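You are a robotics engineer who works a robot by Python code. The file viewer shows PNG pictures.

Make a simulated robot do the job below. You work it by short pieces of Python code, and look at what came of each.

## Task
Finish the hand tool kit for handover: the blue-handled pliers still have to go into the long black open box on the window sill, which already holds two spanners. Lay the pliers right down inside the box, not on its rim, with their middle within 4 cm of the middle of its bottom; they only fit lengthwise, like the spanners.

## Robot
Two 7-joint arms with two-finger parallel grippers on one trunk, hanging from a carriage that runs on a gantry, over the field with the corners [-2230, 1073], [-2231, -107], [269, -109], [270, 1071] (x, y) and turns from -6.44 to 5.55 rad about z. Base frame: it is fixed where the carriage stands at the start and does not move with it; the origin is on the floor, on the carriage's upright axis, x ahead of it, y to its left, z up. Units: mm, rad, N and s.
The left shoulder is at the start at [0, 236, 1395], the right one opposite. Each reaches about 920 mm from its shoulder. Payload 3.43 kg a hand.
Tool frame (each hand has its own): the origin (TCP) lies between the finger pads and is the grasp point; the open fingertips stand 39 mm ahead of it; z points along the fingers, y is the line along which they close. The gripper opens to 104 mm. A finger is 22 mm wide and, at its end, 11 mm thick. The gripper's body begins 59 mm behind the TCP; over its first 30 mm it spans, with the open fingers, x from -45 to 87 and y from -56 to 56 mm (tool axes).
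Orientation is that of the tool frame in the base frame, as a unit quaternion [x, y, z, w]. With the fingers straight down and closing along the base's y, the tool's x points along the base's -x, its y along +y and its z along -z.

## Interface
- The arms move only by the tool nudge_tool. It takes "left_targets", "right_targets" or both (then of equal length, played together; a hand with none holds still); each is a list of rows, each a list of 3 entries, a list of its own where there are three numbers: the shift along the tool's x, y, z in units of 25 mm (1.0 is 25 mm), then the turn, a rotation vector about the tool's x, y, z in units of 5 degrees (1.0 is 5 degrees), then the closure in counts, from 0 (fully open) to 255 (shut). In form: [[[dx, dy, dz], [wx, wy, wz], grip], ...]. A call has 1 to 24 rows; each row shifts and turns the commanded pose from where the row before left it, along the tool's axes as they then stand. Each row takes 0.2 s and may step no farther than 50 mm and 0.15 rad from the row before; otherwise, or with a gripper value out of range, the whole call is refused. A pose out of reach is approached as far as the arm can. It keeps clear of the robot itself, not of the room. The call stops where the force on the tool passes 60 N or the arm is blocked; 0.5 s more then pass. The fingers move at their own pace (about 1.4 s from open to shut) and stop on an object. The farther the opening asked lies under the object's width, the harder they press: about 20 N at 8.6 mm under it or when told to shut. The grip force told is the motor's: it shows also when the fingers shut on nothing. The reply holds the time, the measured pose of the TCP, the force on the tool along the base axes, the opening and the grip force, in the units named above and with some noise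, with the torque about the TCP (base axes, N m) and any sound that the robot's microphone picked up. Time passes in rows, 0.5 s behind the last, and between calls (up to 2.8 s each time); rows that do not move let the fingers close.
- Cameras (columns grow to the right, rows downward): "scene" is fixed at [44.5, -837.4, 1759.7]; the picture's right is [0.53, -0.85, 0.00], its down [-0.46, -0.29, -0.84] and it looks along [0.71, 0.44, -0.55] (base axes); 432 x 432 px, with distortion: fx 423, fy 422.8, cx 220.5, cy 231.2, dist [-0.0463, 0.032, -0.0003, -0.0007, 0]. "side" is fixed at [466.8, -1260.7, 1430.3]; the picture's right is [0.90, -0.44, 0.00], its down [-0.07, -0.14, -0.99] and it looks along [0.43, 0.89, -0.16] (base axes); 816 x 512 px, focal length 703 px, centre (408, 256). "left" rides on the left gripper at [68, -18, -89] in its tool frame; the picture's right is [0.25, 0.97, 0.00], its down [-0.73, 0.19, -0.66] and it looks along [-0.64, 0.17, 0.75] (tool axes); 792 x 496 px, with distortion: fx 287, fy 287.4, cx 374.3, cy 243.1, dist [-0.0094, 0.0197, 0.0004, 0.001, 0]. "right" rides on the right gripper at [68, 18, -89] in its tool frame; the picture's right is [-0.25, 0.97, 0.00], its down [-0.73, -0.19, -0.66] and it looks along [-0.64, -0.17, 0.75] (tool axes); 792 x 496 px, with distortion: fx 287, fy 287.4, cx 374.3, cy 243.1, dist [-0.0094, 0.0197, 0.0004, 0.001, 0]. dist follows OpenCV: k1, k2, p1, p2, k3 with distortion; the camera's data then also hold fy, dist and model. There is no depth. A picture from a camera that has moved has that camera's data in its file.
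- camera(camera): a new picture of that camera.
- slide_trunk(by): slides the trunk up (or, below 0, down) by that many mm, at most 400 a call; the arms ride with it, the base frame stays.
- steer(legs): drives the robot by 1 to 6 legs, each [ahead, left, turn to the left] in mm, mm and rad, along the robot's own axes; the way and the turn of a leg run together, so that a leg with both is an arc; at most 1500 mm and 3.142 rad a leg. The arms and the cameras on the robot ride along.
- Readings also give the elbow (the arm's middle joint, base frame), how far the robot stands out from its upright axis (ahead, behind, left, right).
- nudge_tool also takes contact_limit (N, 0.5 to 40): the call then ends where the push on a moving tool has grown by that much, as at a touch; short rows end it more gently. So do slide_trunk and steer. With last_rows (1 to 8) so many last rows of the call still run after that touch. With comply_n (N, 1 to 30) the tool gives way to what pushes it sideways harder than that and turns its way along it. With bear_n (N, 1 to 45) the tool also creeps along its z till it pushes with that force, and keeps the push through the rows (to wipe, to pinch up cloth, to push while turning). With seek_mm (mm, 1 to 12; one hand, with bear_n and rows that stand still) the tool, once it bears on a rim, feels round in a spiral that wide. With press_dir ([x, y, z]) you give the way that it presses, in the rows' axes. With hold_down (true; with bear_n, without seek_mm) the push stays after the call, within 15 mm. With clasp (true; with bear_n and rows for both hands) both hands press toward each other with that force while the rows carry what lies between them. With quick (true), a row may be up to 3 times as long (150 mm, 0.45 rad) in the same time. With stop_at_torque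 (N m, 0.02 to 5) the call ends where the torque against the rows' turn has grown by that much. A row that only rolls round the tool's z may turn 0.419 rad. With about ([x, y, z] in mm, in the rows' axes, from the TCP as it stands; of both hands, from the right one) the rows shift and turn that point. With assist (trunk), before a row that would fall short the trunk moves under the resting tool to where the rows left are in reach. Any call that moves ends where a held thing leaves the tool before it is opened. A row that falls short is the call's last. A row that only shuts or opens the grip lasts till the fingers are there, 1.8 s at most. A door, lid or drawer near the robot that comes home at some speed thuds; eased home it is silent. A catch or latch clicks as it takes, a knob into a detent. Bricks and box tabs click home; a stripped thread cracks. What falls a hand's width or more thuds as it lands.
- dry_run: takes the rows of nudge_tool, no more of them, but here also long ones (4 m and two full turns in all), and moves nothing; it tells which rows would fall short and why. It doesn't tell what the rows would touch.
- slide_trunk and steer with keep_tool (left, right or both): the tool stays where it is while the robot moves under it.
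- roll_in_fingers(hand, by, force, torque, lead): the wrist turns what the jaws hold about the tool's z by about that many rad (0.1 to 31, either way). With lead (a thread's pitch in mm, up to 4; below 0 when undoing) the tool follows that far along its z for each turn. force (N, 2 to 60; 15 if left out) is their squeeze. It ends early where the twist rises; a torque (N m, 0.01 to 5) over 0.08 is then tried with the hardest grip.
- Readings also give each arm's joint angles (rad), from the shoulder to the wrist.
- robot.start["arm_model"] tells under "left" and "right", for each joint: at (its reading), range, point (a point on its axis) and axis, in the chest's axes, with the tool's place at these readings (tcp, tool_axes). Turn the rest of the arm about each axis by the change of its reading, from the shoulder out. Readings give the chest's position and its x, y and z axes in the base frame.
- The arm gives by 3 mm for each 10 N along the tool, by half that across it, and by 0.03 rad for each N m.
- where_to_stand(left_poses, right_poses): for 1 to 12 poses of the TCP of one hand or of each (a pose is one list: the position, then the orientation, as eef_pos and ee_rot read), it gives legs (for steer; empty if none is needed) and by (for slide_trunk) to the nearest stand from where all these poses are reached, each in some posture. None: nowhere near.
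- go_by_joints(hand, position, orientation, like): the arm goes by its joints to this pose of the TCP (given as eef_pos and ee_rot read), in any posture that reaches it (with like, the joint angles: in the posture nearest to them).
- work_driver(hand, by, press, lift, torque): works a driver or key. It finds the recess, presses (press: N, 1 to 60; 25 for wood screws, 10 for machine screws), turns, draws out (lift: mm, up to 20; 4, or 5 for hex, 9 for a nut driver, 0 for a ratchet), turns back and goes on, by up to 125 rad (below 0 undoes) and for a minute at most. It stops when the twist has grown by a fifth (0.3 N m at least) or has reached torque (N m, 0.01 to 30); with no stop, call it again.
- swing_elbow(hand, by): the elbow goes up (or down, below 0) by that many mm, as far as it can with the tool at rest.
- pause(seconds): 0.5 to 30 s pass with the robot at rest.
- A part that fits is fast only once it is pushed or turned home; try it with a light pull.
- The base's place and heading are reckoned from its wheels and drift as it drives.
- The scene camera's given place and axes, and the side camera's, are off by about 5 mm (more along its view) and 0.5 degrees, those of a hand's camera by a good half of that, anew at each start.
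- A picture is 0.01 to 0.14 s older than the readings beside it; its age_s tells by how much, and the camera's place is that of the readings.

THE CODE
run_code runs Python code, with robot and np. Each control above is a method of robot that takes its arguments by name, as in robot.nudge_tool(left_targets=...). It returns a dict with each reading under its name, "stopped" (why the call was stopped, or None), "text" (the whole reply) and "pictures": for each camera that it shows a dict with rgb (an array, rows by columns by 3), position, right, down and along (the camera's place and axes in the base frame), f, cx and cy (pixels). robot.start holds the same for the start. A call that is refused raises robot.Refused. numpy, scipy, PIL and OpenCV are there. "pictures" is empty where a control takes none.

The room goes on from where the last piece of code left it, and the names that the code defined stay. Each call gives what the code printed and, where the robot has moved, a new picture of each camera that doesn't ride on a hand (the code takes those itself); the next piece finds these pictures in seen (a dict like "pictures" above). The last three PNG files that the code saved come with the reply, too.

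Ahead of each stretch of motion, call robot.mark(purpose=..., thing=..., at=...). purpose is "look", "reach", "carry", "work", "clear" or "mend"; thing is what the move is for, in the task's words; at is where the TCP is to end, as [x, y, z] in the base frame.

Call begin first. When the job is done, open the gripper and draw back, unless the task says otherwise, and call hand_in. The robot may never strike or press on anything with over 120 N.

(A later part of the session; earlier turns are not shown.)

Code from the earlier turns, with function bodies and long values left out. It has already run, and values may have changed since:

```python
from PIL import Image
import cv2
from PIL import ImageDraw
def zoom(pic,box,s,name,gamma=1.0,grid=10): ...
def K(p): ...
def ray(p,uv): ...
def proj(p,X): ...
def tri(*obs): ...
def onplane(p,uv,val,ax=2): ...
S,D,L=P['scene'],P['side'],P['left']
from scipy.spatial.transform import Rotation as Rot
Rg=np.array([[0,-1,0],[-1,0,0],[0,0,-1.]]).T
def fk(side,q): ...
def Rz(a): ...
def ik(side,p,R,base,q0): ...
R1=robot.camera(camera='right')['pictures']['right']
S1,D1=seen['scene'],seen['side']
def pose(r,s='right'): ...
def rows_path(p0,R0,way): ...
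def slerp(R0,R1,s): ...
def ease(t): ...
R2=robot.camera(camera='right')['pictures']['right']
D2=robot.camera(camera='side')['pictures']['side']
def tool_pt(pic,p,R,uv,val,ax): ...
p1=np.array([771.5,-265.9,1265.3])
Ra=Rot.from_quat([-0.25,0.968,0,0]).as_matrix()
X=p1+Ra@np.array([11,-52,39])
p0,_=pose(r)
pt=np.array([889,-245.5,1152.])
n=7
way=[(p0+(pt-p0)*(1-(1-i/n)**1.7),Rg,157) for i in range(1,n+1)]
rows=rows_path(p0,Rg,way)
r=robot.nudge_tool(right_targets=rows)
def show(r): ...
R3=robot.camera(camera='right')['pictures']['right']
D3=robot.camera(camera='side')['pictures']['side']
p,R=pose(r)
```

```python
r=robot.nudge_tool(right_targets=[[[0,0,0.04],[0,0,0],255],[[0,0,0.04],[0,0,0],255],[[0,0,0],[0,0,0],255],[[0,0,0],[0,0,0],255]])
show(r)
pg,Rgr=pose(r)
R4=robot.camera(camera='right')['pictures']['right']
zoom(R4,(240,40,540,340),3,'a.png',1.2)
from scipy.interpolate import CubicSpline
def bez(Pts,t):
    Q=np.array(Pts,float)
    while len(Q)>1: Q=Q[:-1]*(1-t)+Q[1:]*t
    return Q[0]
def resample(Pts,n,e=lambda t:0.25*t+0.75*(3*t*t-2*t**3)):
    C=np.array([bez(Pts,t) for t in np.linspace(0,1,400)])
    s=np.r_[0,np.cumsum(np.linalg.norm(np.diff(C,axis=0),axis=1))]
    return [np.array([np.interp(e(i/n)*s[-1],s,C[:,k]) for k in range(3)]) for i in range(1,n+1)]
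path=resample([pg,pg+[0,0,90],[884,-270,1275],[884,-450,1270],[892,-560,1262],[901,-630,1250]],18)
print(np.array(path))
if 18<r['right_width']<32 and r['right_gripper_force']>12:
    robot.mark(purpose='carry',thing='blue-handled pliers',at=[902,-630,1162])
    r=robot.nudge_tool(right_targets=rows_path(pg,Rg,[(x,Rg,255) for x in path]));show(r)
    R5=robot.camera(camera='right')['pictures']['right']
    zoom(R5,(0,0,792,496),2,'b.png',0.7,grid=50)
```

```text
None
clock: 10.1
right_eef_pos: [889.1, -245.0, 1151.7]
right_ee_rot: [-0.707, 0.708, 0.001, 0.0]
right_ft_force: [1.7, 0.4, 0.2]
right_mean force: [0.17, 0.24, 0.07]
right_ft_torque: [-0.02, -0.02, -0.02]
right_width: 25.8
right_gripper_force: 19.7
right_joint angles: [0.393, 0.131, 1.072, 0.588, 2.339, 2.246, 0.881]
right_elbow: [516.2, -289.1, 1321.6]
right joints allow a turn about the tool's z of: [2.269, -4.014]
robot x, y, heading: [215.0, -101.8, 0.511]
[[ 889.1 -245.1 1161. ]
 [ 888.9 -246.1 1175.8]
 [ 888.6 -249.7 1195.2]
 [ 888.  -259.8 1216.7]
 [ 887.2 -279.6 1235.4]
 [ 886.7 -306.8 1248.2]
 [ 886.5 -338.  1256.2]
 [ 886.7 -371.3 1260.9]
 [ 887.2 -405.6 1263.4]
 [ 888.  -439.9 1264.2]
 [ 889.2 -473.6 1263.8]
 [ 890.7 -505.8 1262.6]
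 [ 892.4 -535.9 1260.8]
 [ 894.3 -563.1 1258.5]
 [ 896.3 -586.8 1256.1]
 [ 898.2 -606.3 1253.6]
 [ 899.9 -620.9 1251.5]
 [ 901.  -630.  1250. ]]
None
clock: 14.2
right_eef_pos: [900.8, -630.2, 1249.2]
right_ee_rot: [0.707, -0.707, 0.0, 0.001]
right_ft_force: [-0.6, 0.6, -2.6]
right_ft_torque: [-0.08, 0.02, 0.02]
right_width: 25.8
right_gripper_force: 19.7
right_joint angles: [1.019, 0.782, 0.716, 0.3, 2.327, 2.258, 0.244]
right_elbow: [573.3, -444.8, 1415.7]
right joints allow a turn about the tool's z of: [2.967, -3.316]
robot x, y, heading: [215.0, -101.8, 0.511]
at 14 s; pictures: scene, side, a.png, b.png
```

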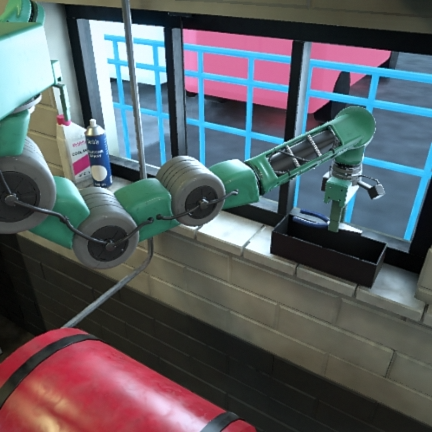

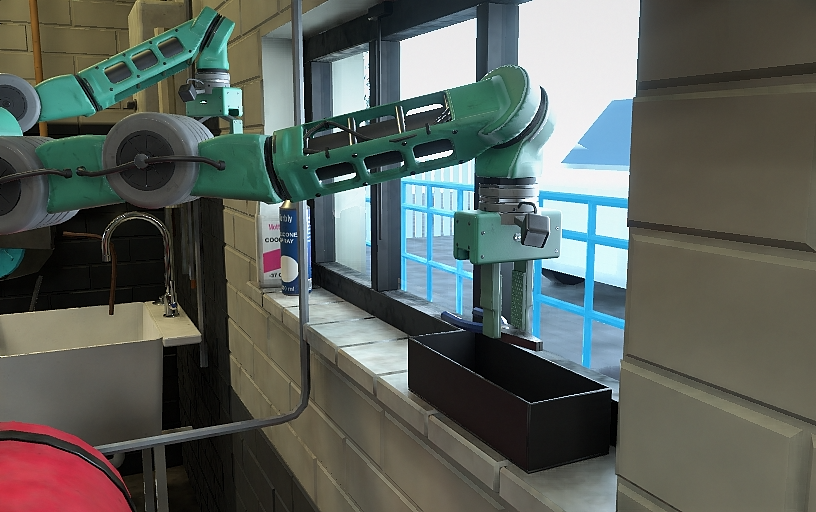

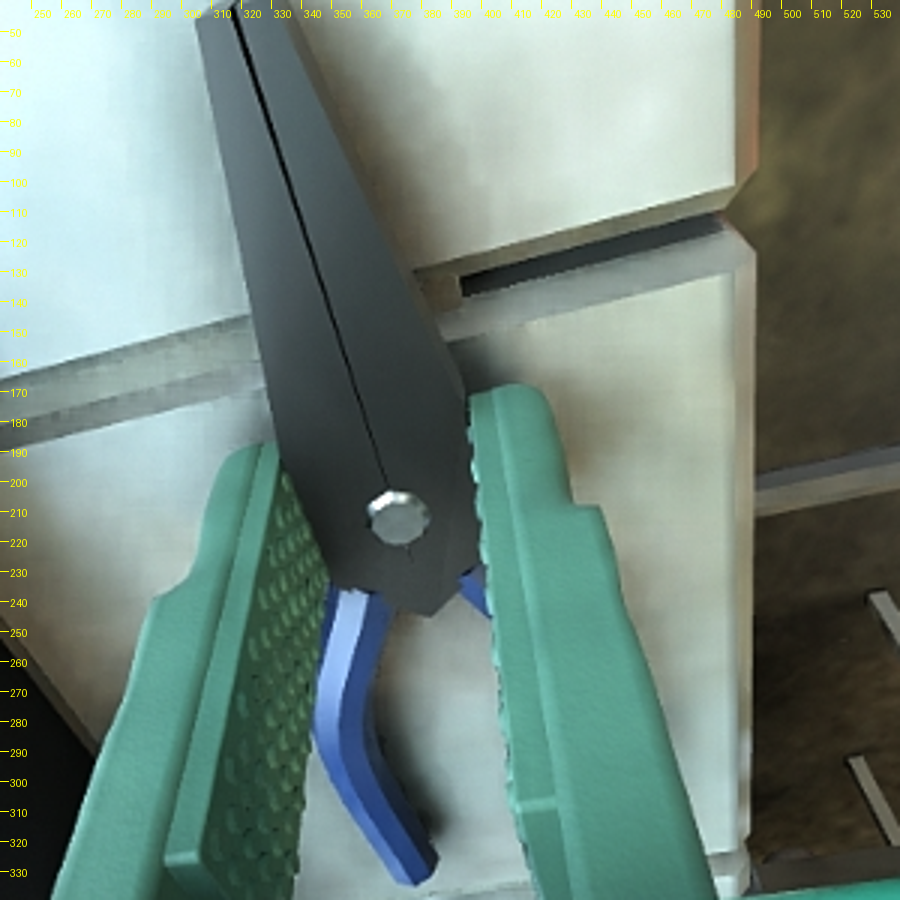

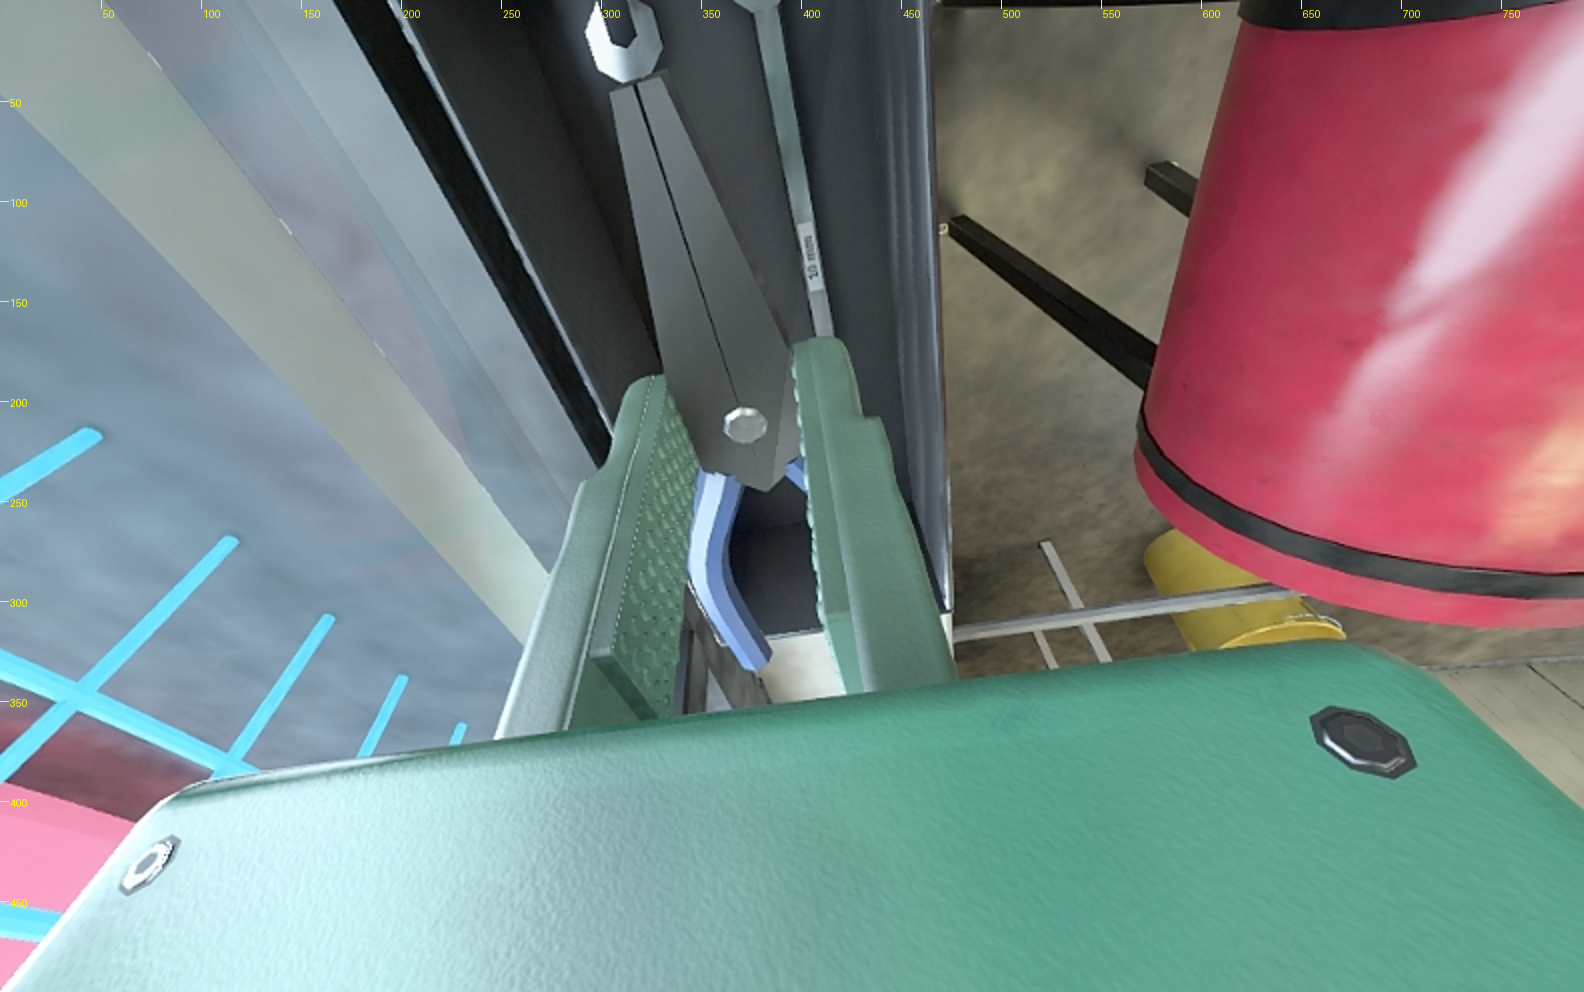

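```python
for k,uv,z in [('near rim',(466,5),1192),('near rim',(470,160),1192),('near-left corner',(474,304),1192),('left rim',(395,317),1192),('far rim',(205,25),1192),('far rim',(257,122),1192),('far rim',(303,210),1192),
 ('far floor edge',(265,30),1126),('far floor edge',(310,125),1126),('near floor edge',(436,40),1126),('left floor edge',(385,262),1126),
 ('sp1 shaft',(382,10),1130),('sp1 shaft L',(376.5,10),1130),('sp1 shaft R',(388,10),1130),('sp1 shaft',(411,165),1130),('sp1 head L',(366,0),1130),('sp2 head',(312,22),1131),('sp2 head L',(292,18),1131),('sp2 head R',(331,20),1131)]:
    print(k,onplane(R5,uv,z))
def topview(pic,z,name,x=(830,980),y=(-760,-460),s=4,g=0.6):
    xs=np.arange(x[1],x[0],-1/s);ys=np.arange(y[1],y[0],-1/s)
    Y,X=np.meshgrid(ys,xs)
    uv=proj(pic,np.stack([X.ravel(),Y.ravel(),np.full(X.size,z)],1)).reshape(*X.shape,2).astype(np.float32)
    a=cv2.remap(pic['rgb'],uv[...,0],uv[...,1],cv2.INTER_CUBIC)
    im=Image.fromarray(((a/255)**g*255).astype(np.uint8));d=ImageDraw.Draw(im)
    for xx in range(x[0],x[1],10): d.text((0,(x[1]-xx)*s-5),'- '+str(xx),fill=(255,255,0))
    for yy in range(y[0],y[1],20): d.text(((y[1]-yy)*s,0),'|'+str(yy),fill=(255,255,0))
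    im.save(name)
topview(R5,1130,'a.png')
zoom(R5,(250,0,490,340),4,'b.png',0.6)
```

```text
near rim [ 848.3 -684.1 1192. ]
near rim [ 849.1 -617.5 1192. ]
near-left corner [ 851.2 -486.  1192. ]
left rim [ 919.1 -484.7 1192. ]
far rim [ 951.9 -704.7 1192. ]
far rim [ 951.2 -665.2 1192. ]
far rim [ 950.7 -610.3 1192. ]
far floor edge [ 949.9 -697.4 1126. ]
far floor edge [ 945.7 -639.1 1126. ]
near floor edge [ 851.3 -666.5 1126. ]
left floor edge [ 925.1 -488.8 1126. ]
sp1 shaft [ 879.9 -688.8 1130. ]
sp1 shaft L [ 882.9 -689.6 1130. ]
sp1 shaft R [ 876.6 -687.9 1130. ]
sp1 shaft [ 880.1 -591.5 1130. ]
sp1 head L [ 887.5 -695.2 1130. ]
sp2 head [ 920.2 -693.9 1131. ]
sp2 head L [ 930.6 -698.4 1131. ]
sp2 head R [ 909.3 -692.  1131. ]
at 14 s; pictures: a.png, b.png
```

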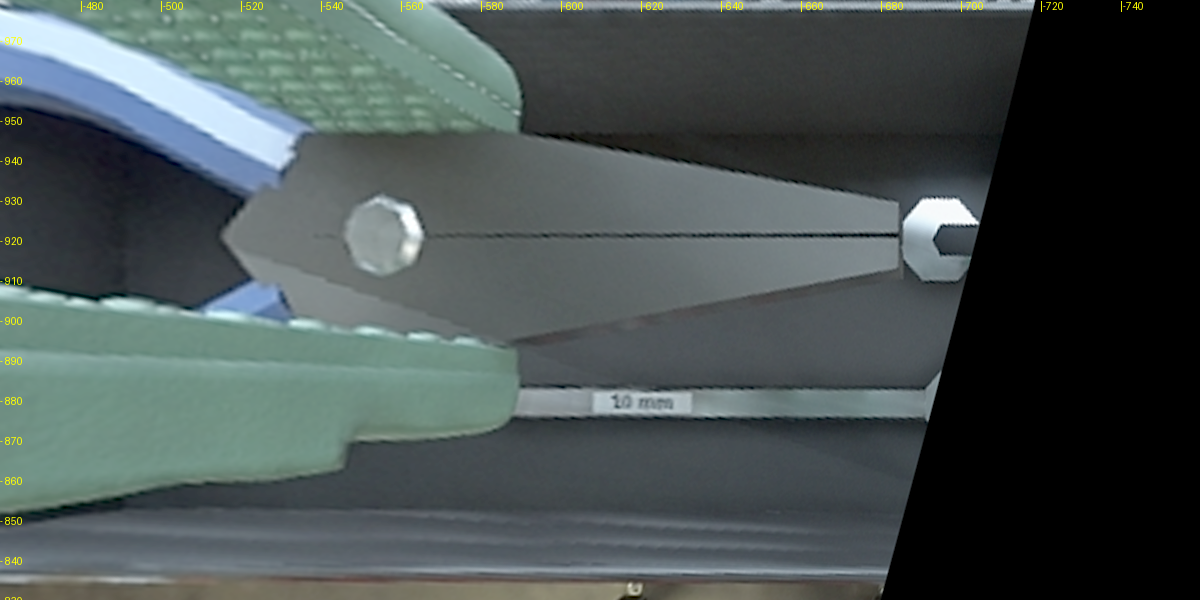

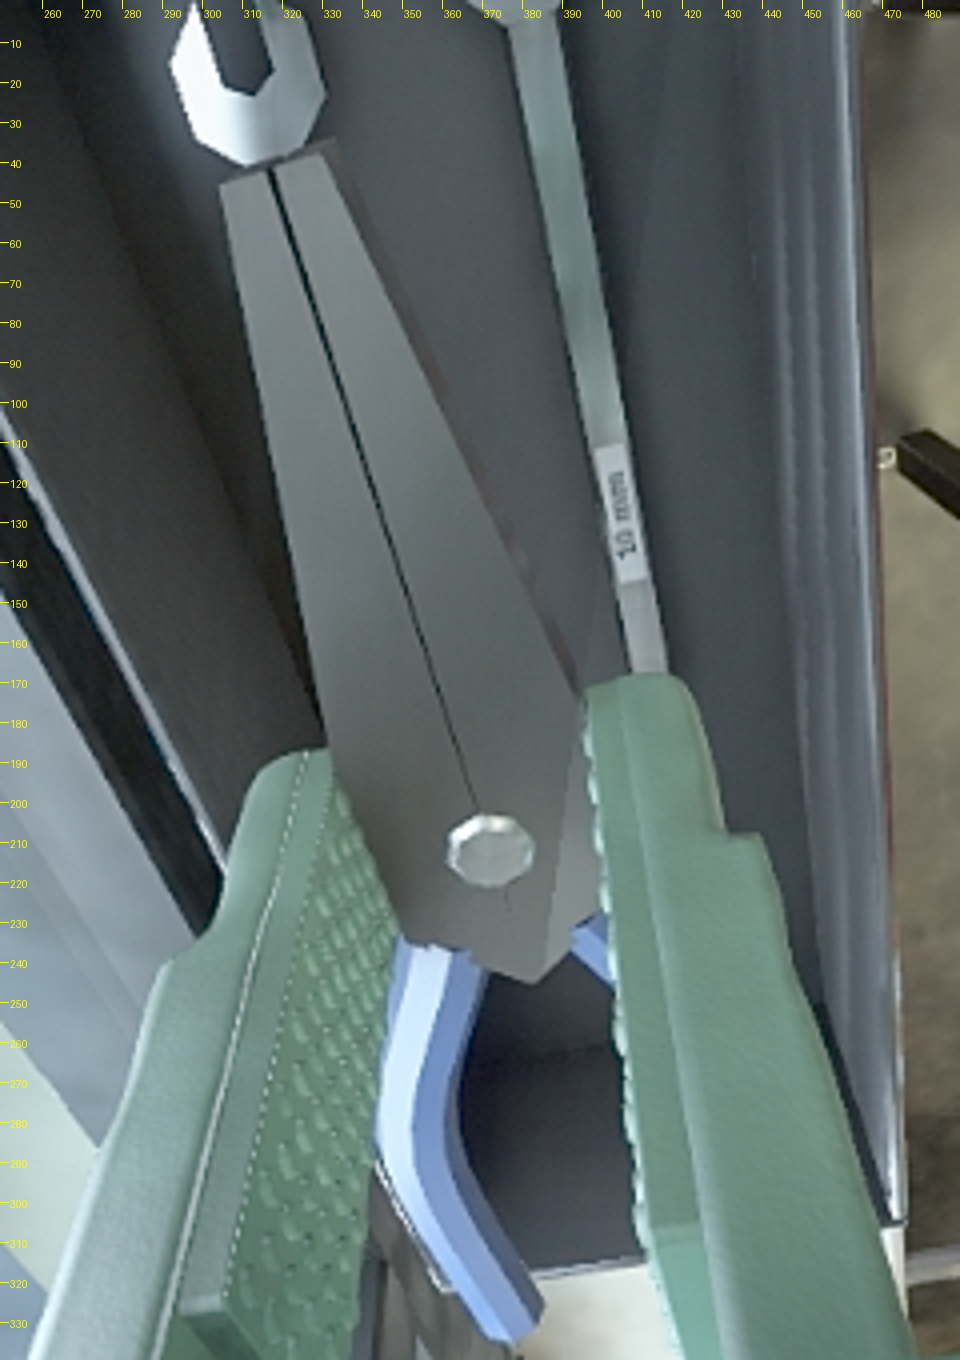

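```python
p0,_=pose(r)
pt=np.array([899.5,-630,1171.])
n=8
way=[(p0+(pt-p0)*ease(i/n),Rg,255) for i in range(1,n+1)]
robot.mark(purpose='carry',thing='blue-handled pliers',at=[899.5,-630,1158])
r=robot.nudge_tool(right_targets=rows_path(p0,Rg,way));show(r)
R6=robot.camera(camera='right')['pictures']['right']
topview(R6,1130,'a.png')
zoom(R6,(220,0,520,340),4,'b.png',0.6)
```

```text
None
clock: 16.2
right_eef_pos: [898.4, -629.1, 1170.7]
right_ee_rot: [-0.707, 0.708, 0.001, -0.001]
right_ft_force: [0.3, -0.3, -3.0]
right_ft_torque: [-0.02, 0.03, 0.02]
right_width: 25.8
right_gripper_force: 20.1
right_joint angles: [1.019, 0.73, 0.583, 0.375, 2.433, 2.086, 0.351]
right_elbow: [569.8, -445.3, 1379.5]
right joints allow a turn about the tool's z of: [2.618, -3.316]
robot x, y, heading: [215.0, -101.8, 0.511]
at 16 s; pictures: scene, side, a.png, b.png
```

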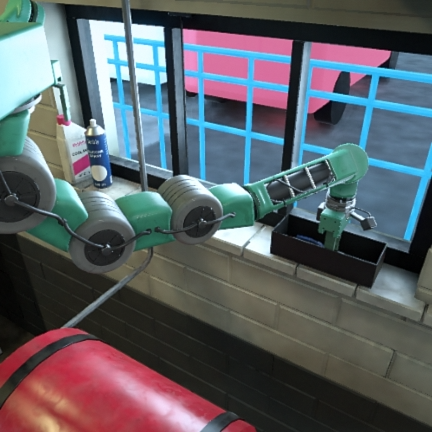

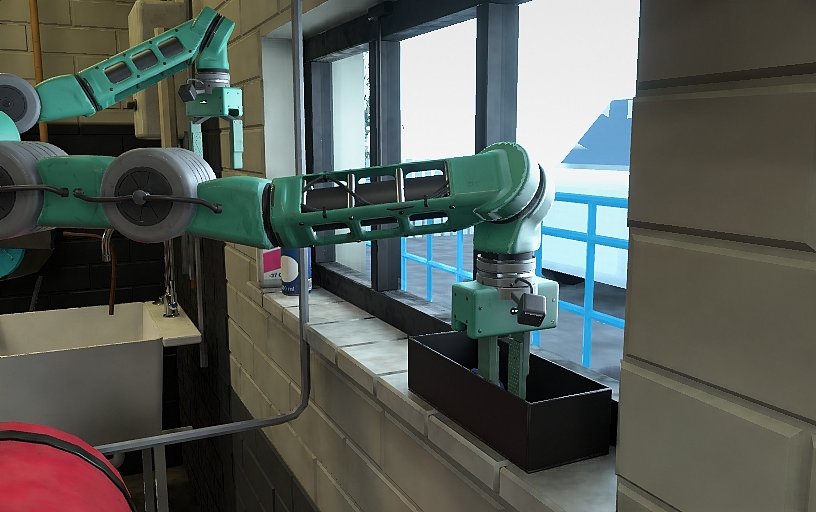

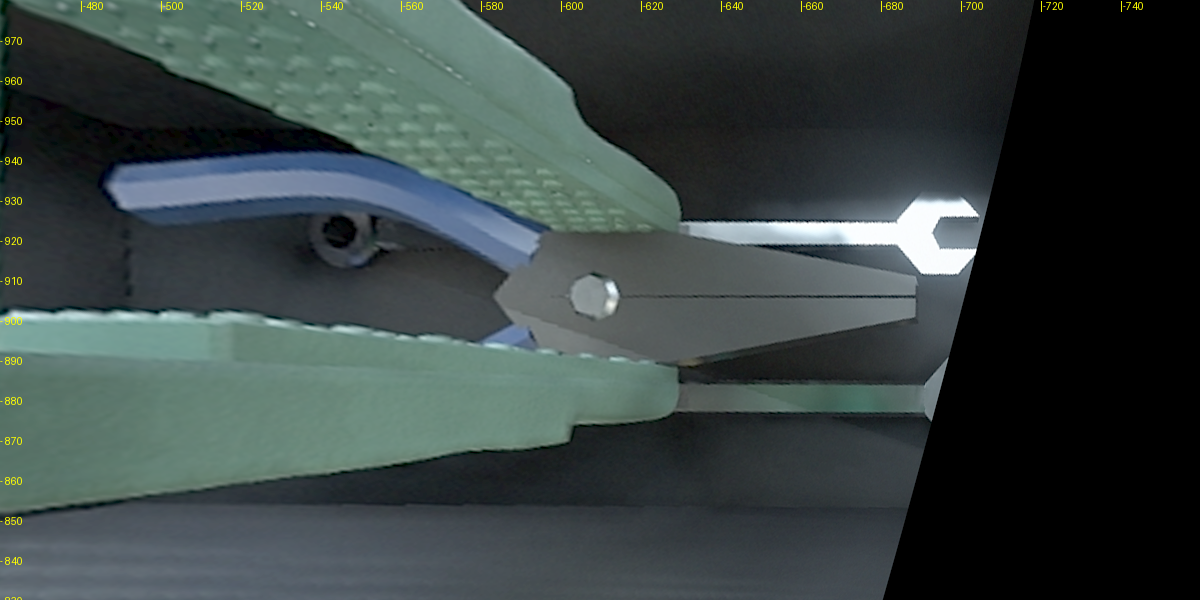

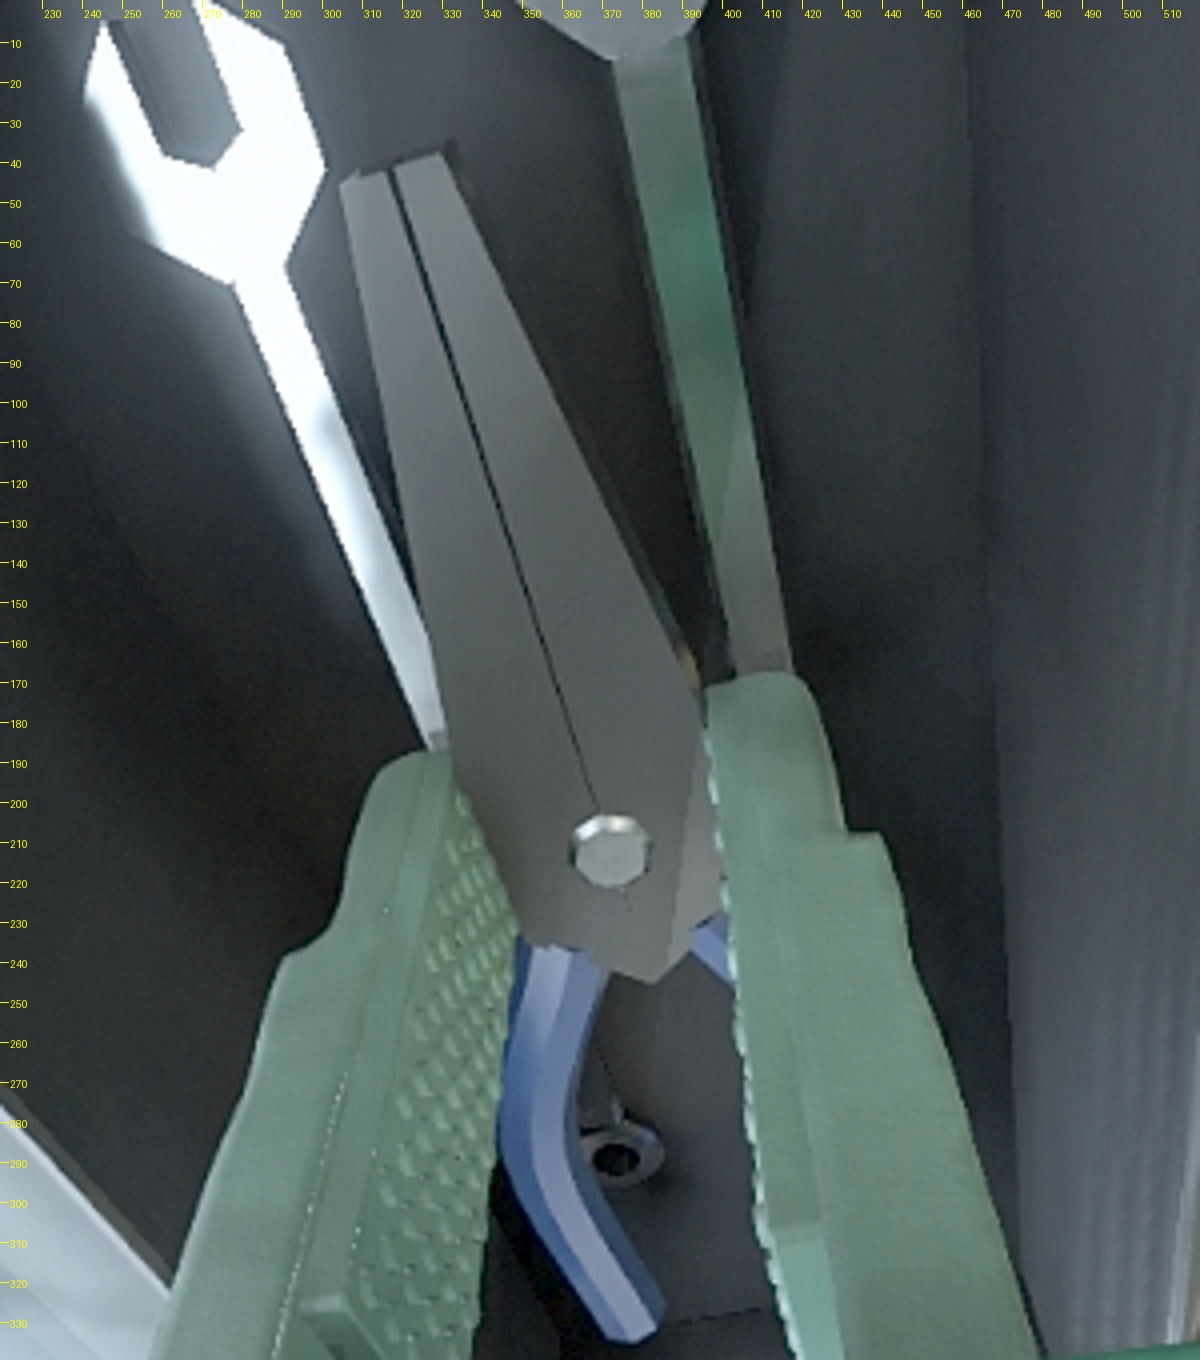

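```python
p0,_=pose(r)
pt=np.array([900,-629.5,1155.5])
n=7
way=[(p0+(pt-p0)*(1-(1-i/n)**1.3),Rg,255) for i in range(1,n+1)]
r=robot.nudge_tool(right_targets=rows_path(p0,Rg,way),contact_limit=2.5);show(r)
R7=robot.camera(camera='right')['pictures']['right']
topview(R7,1130,'a.png')
zoom(R7,(220,0,520,340),4,'b.png',0.6)
```

```text
stopped in row 6 (right hand): the force on the tool changed by as much as was asked; the commanded pose now lies on the row's line, as far along as the tool got
clock: 17.9
right_eef_pos: [899.8, -629.3, 1160.0]
right_ee_rot: [-0.707, 0.708, 0.001, -0.001]
right_ft_force: [0.9, 0.0, -1.3]
right_ft_torque: [-0.01, -0.01, 0.02]
right_width: 25.8
right_gripper_force: 20.1
right_joint angles: [1.019, 0.742, 0.546, 0.377, 2.45, 2.053, 0.368]
right_elbow: [568.9, -444.6, 1378.1]
right joints allow a turn about the tool's z of: [2.618, -3.316]
robot x, y, heading: [215.0, -101.8, 0.511]
stopped in row 6 (right hand): the force on the tool changed by as much as was asked; the commanded pose now lies on the row's line, as far along as the tool got
at 18 s; pictures: scene, side, a.png, b.png
```

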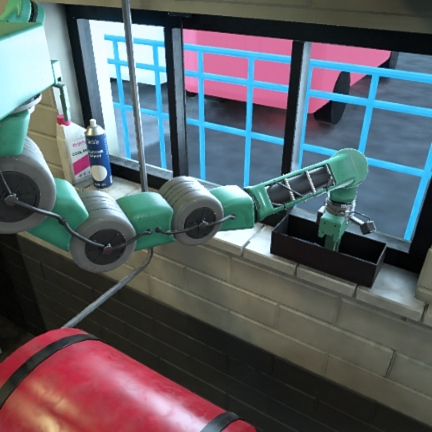

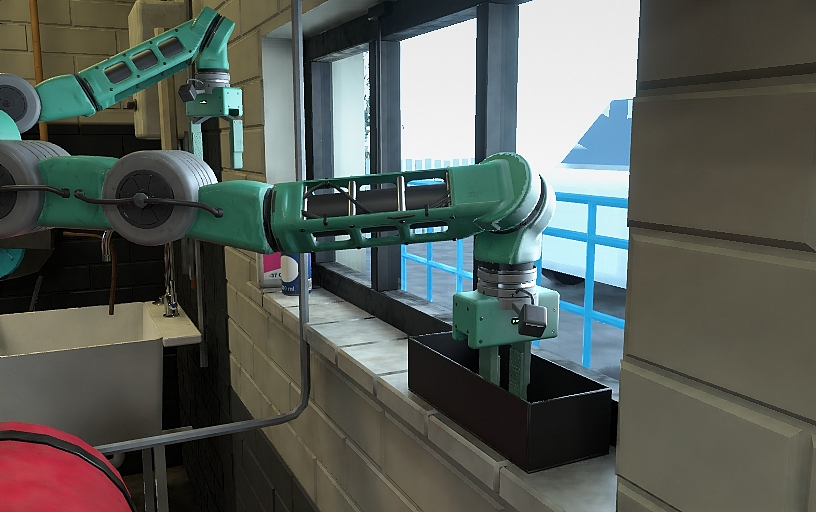

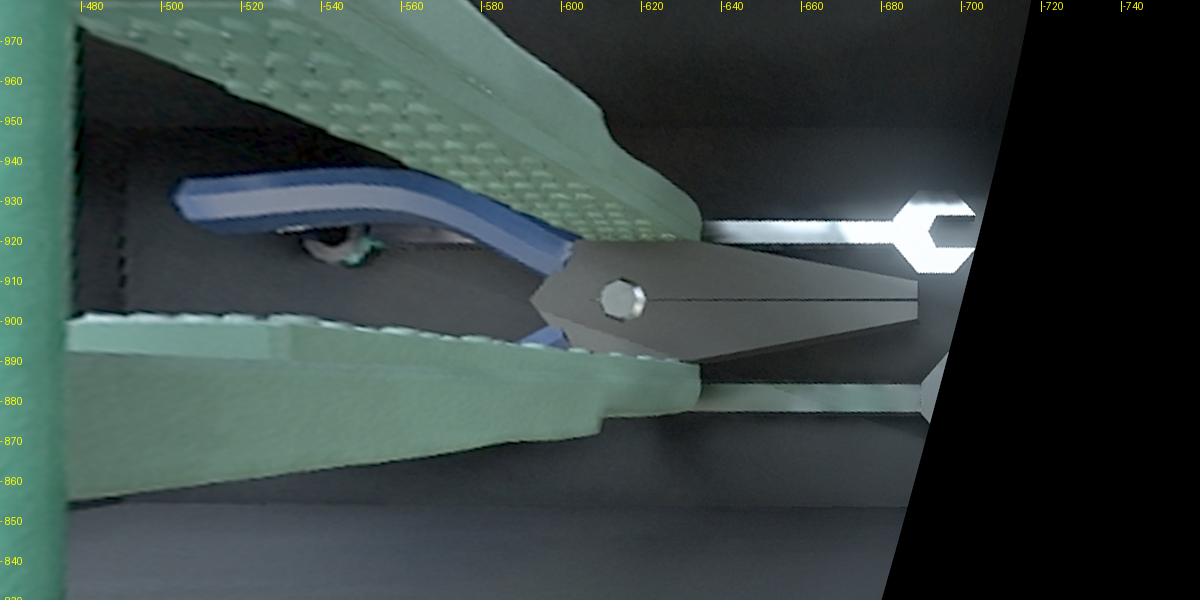

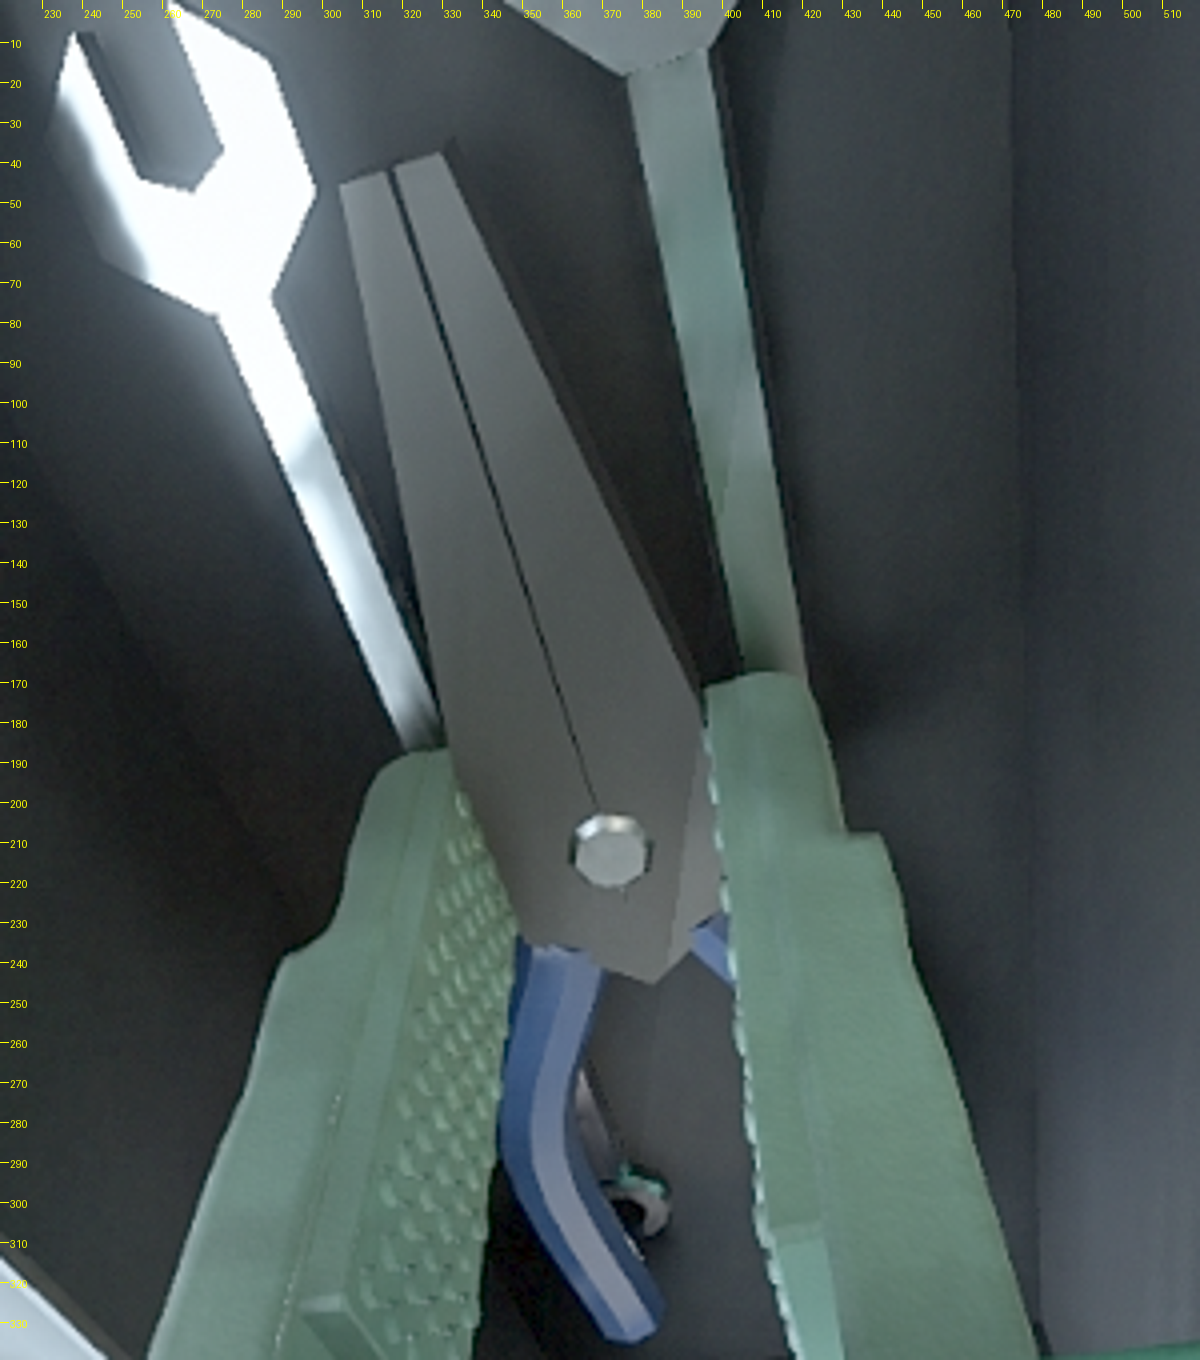

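```python
p0,_=pose(r)
pt=np.array([896,-630,1258.])
robot.mark(purpose='clear',thing='blue-handled pliers',at=list(pt))
way=[(p0+[0,0,dz],Rg,160) for dz in (0,0,0.5,1.5)]
n=7
for i in range(1,n+1):
    s=ease(i/n);pp=p0+[0,0,1.5]+(pt-p0-[0,0,1.5])*np.array([s**4,s**4,s]);way.append((pp,Rg,160))
r=robot.nudge_tool(right_targets=rows_path(p0,Rg,way));show(r)
R8=robot.camera(camera='right')['pictures']['right']
topview(R8,1138,'a.png')
zoom(R8,(220,0,520,340),4,'b.png',0.6)
```

```text
None
clock: 21.8
right_eef_pos: [897.0, -629.7, 1258.4]
right_ee_rot: [0.707, -0.707, 0.0, 0.001]
right_ft_force: [0.1, -0.3, -0.1]
right_ft_torque: [-0.02, 0.0, -0.02]
right_width: 38.5
right_gripper_force: 0.1
right_joint angles: [1.023, 0.766, 0.731, 0.328, 2.295, 2.307, 0.209]
right_elbow: [572.8, -446.8, 1413.9]
right joints allow a turn about the tool's z of: [2.967, -3.316]
robot x, y, heading: [215.0, -101.8, 0.511]
at 22 s; pictures: scene, side, a.png, b.png
```

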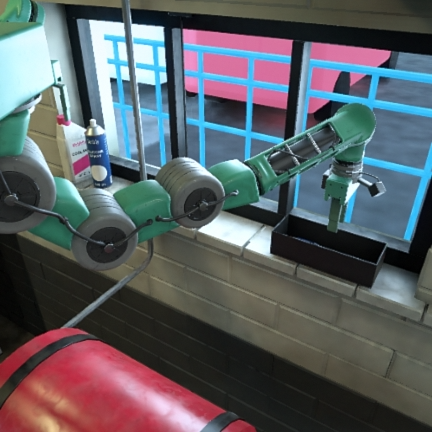

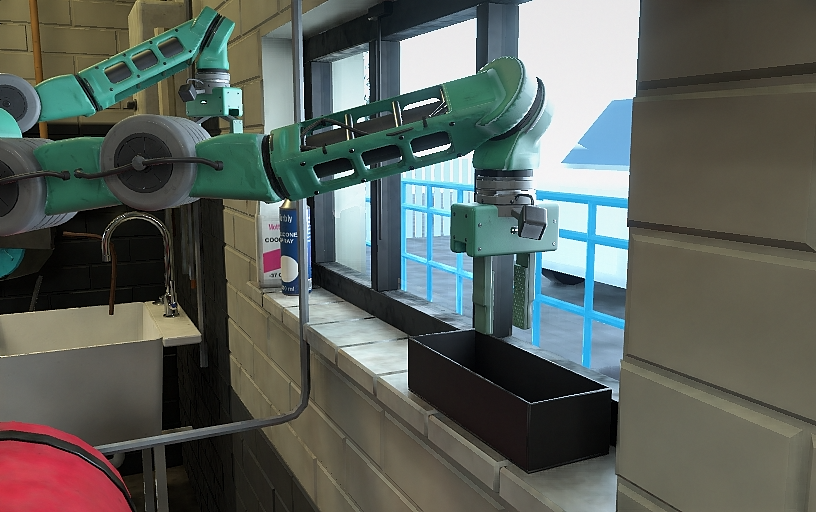

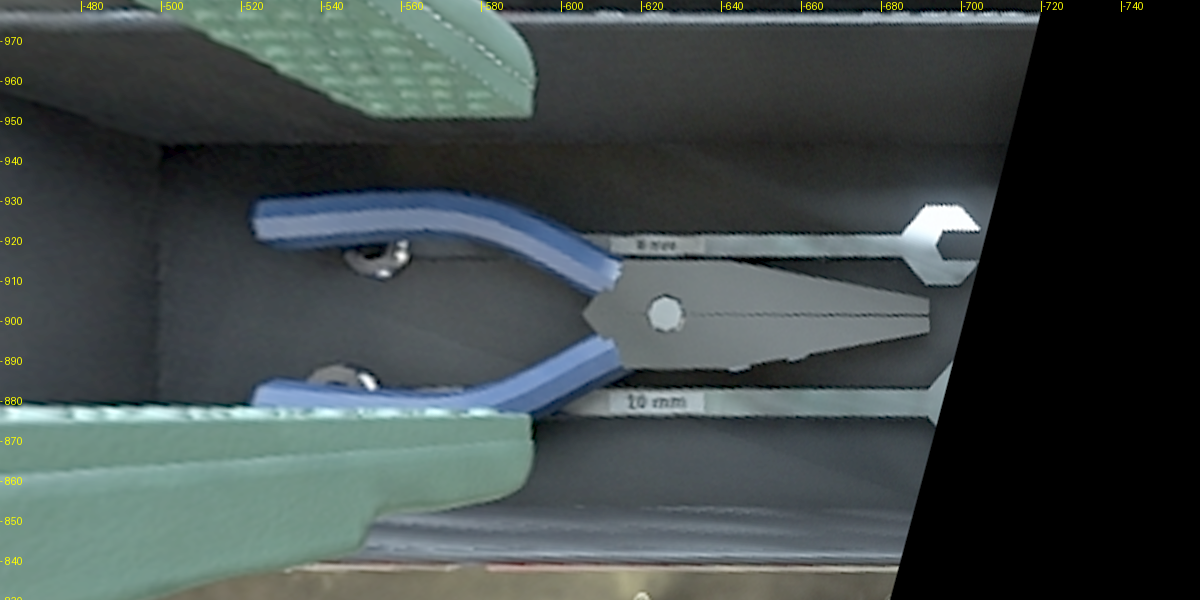

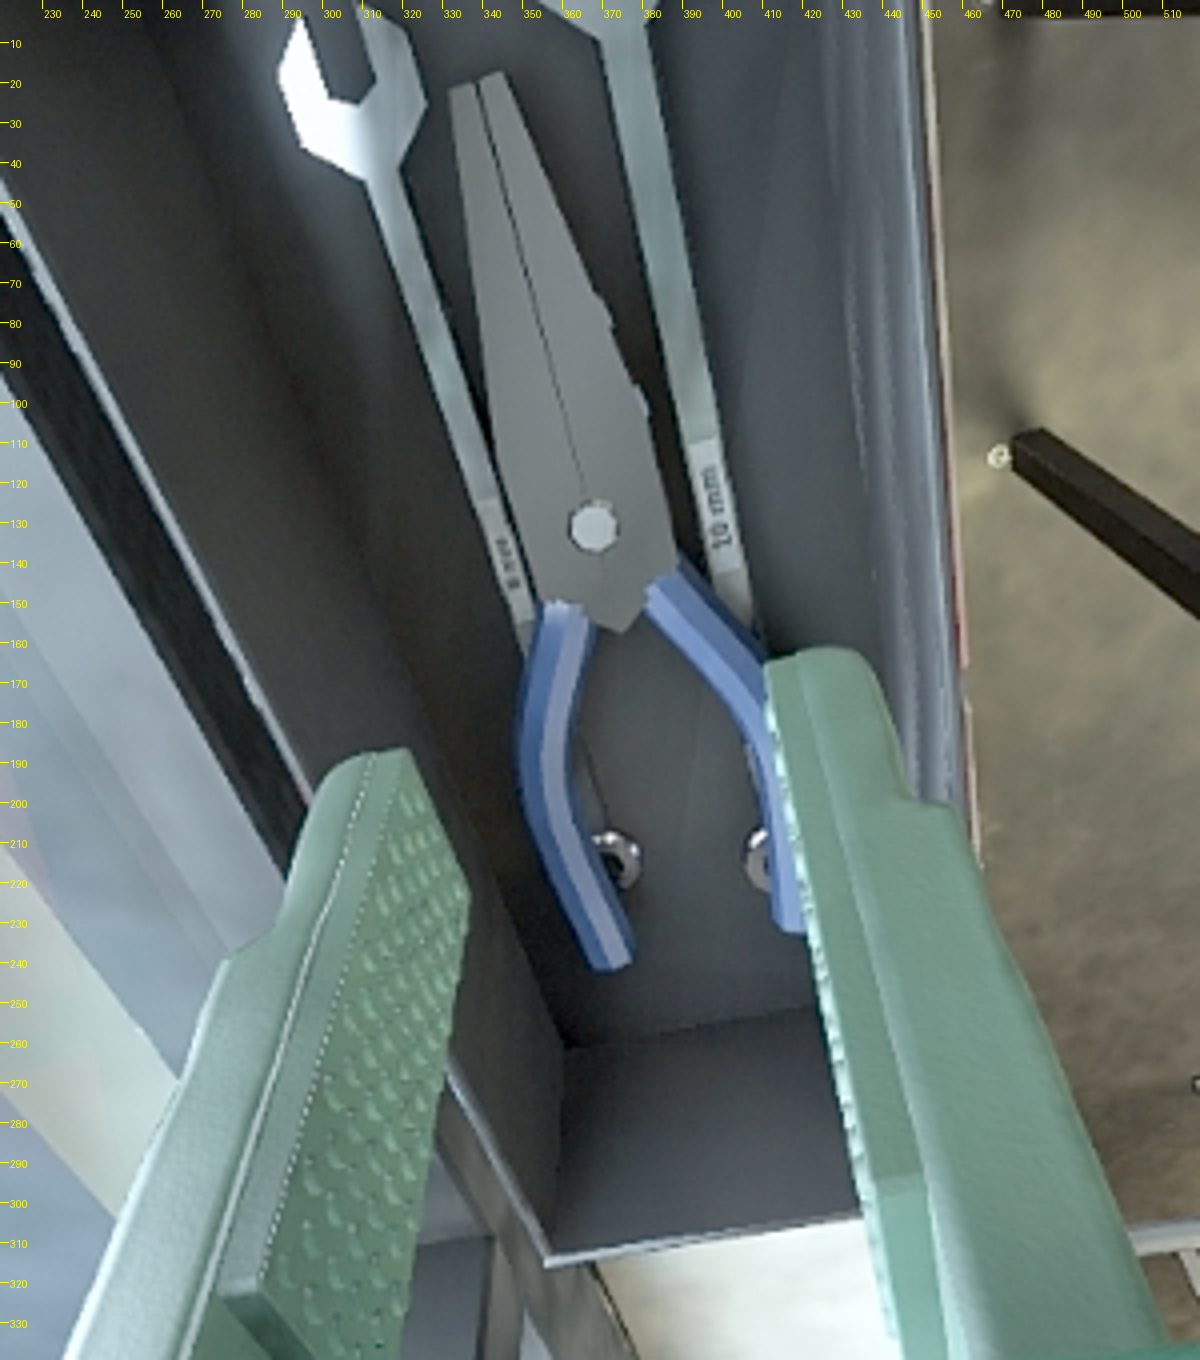

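```python
a=onplane(R8,(339,19.5),1138);b=(onplane(R8,(373,241),1143)+onplane(R8,(418,232),1143))/2
print('pliers middle',(a+b)/2,'length',np.linalg.norm(a-b))
p0,_=pose(r)
pt=np.array([765,-590,1280.])
n=8
way=[(p0+(pt-p0)*ease(i/n),Rg,0) for i in range(1,n+1)]
rows=rows_path(p0,Rg,way)
dr=robot.dry_run(right_targets=rows);print(dr['text'])
if 'every row is in reach' in dr['text']:
    robot.mark(purpose='clear',thing='long black open box',at=list(pt))
    r=robot.nudge_tool(right_targets=rows);show(r)
R9=robot.camera(camera='right')['pictures']['right']
zoom(R9,(0,0,500,400),2,'b.png',0.6,grid=50)
D9=robot.camera(camera='side')['pictures']['side']
Image.fromarray(np.clip(np.abs(D9['rgb'].astype(int)-D['rgb'].astype(int))*3,0,255).astype(np.uint8)).save('a.png')
```

```text
pliers middle [ 901.6 -610.3 1140.5] length 163.80905385668132
every row is in reach
None
clock: 23.9
right_eef_pos: [765.2, -591.8, 1280.5]
right_ee_rot: [-0.707, 0.707, -0.001, 0.001]
right_ft_force: [0.6, 0.8, -0.1]
right_ft_torque: [-0.01, -0.02, -0.05]
right_width: 104.1
right_gripper_force: 0.1
right_joint angles: [1.084, -0.028, 1.539, 0.492, 2.021, 2.669, -0.127]
right_elbow: [467.6, -394.5, 1369.9]
right joints allow a turn about the tool's z of: [3.316, -2.967]
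robot x, y, heading: [215.0, -101.8, 0.511]
at 24 s; pictures: scene, side, b.png, a.png
```

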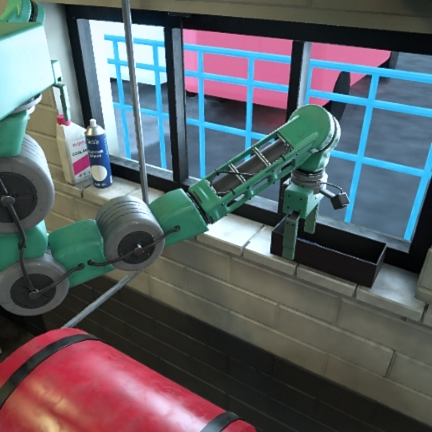

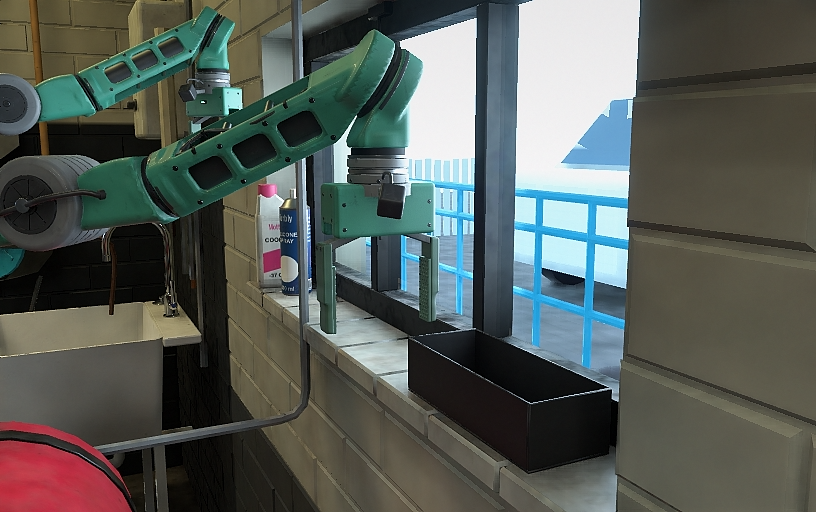

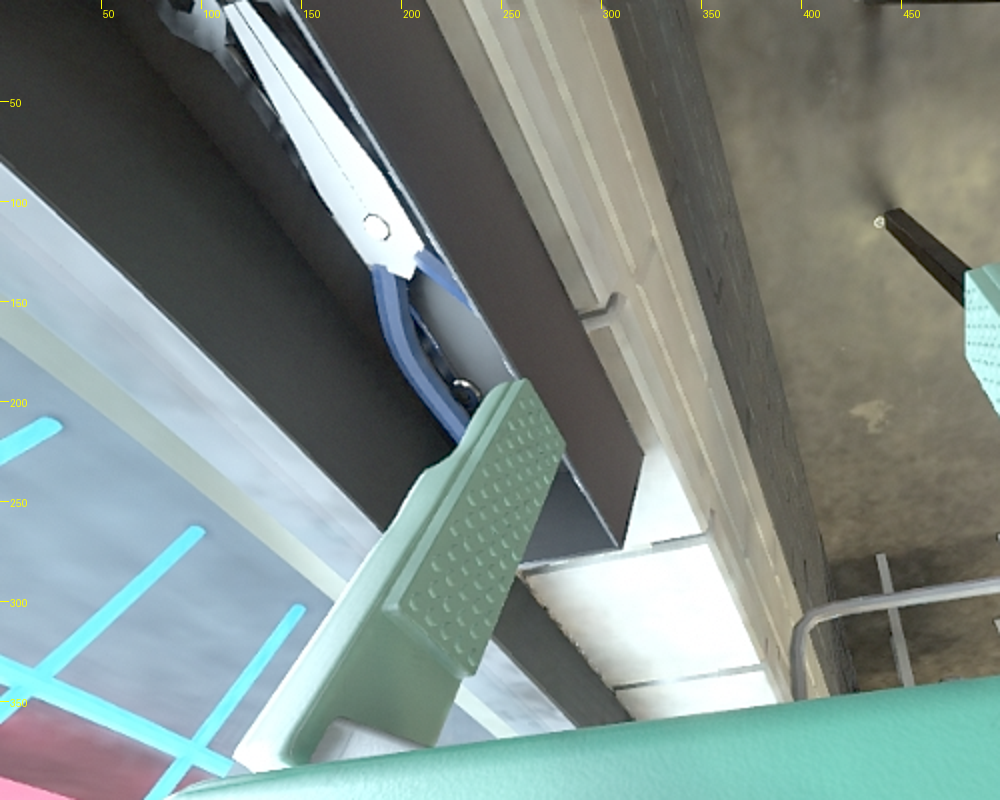

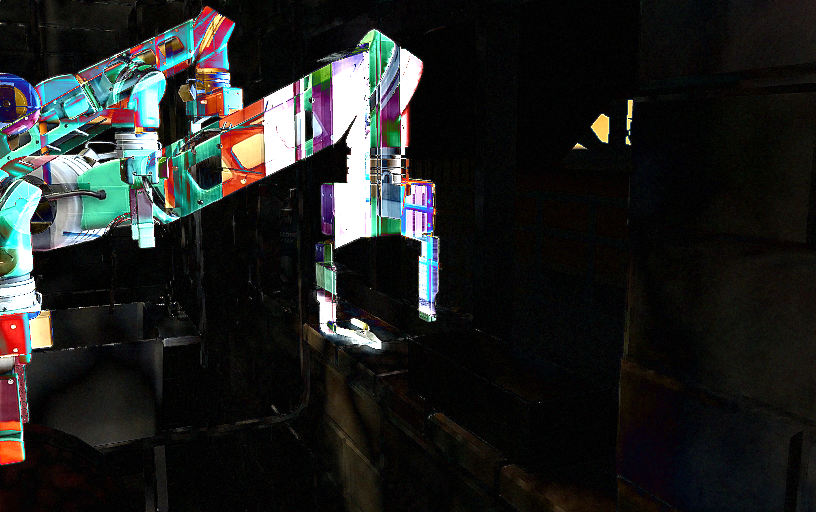

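Request:
hand_in()

```text
Handed in.
```

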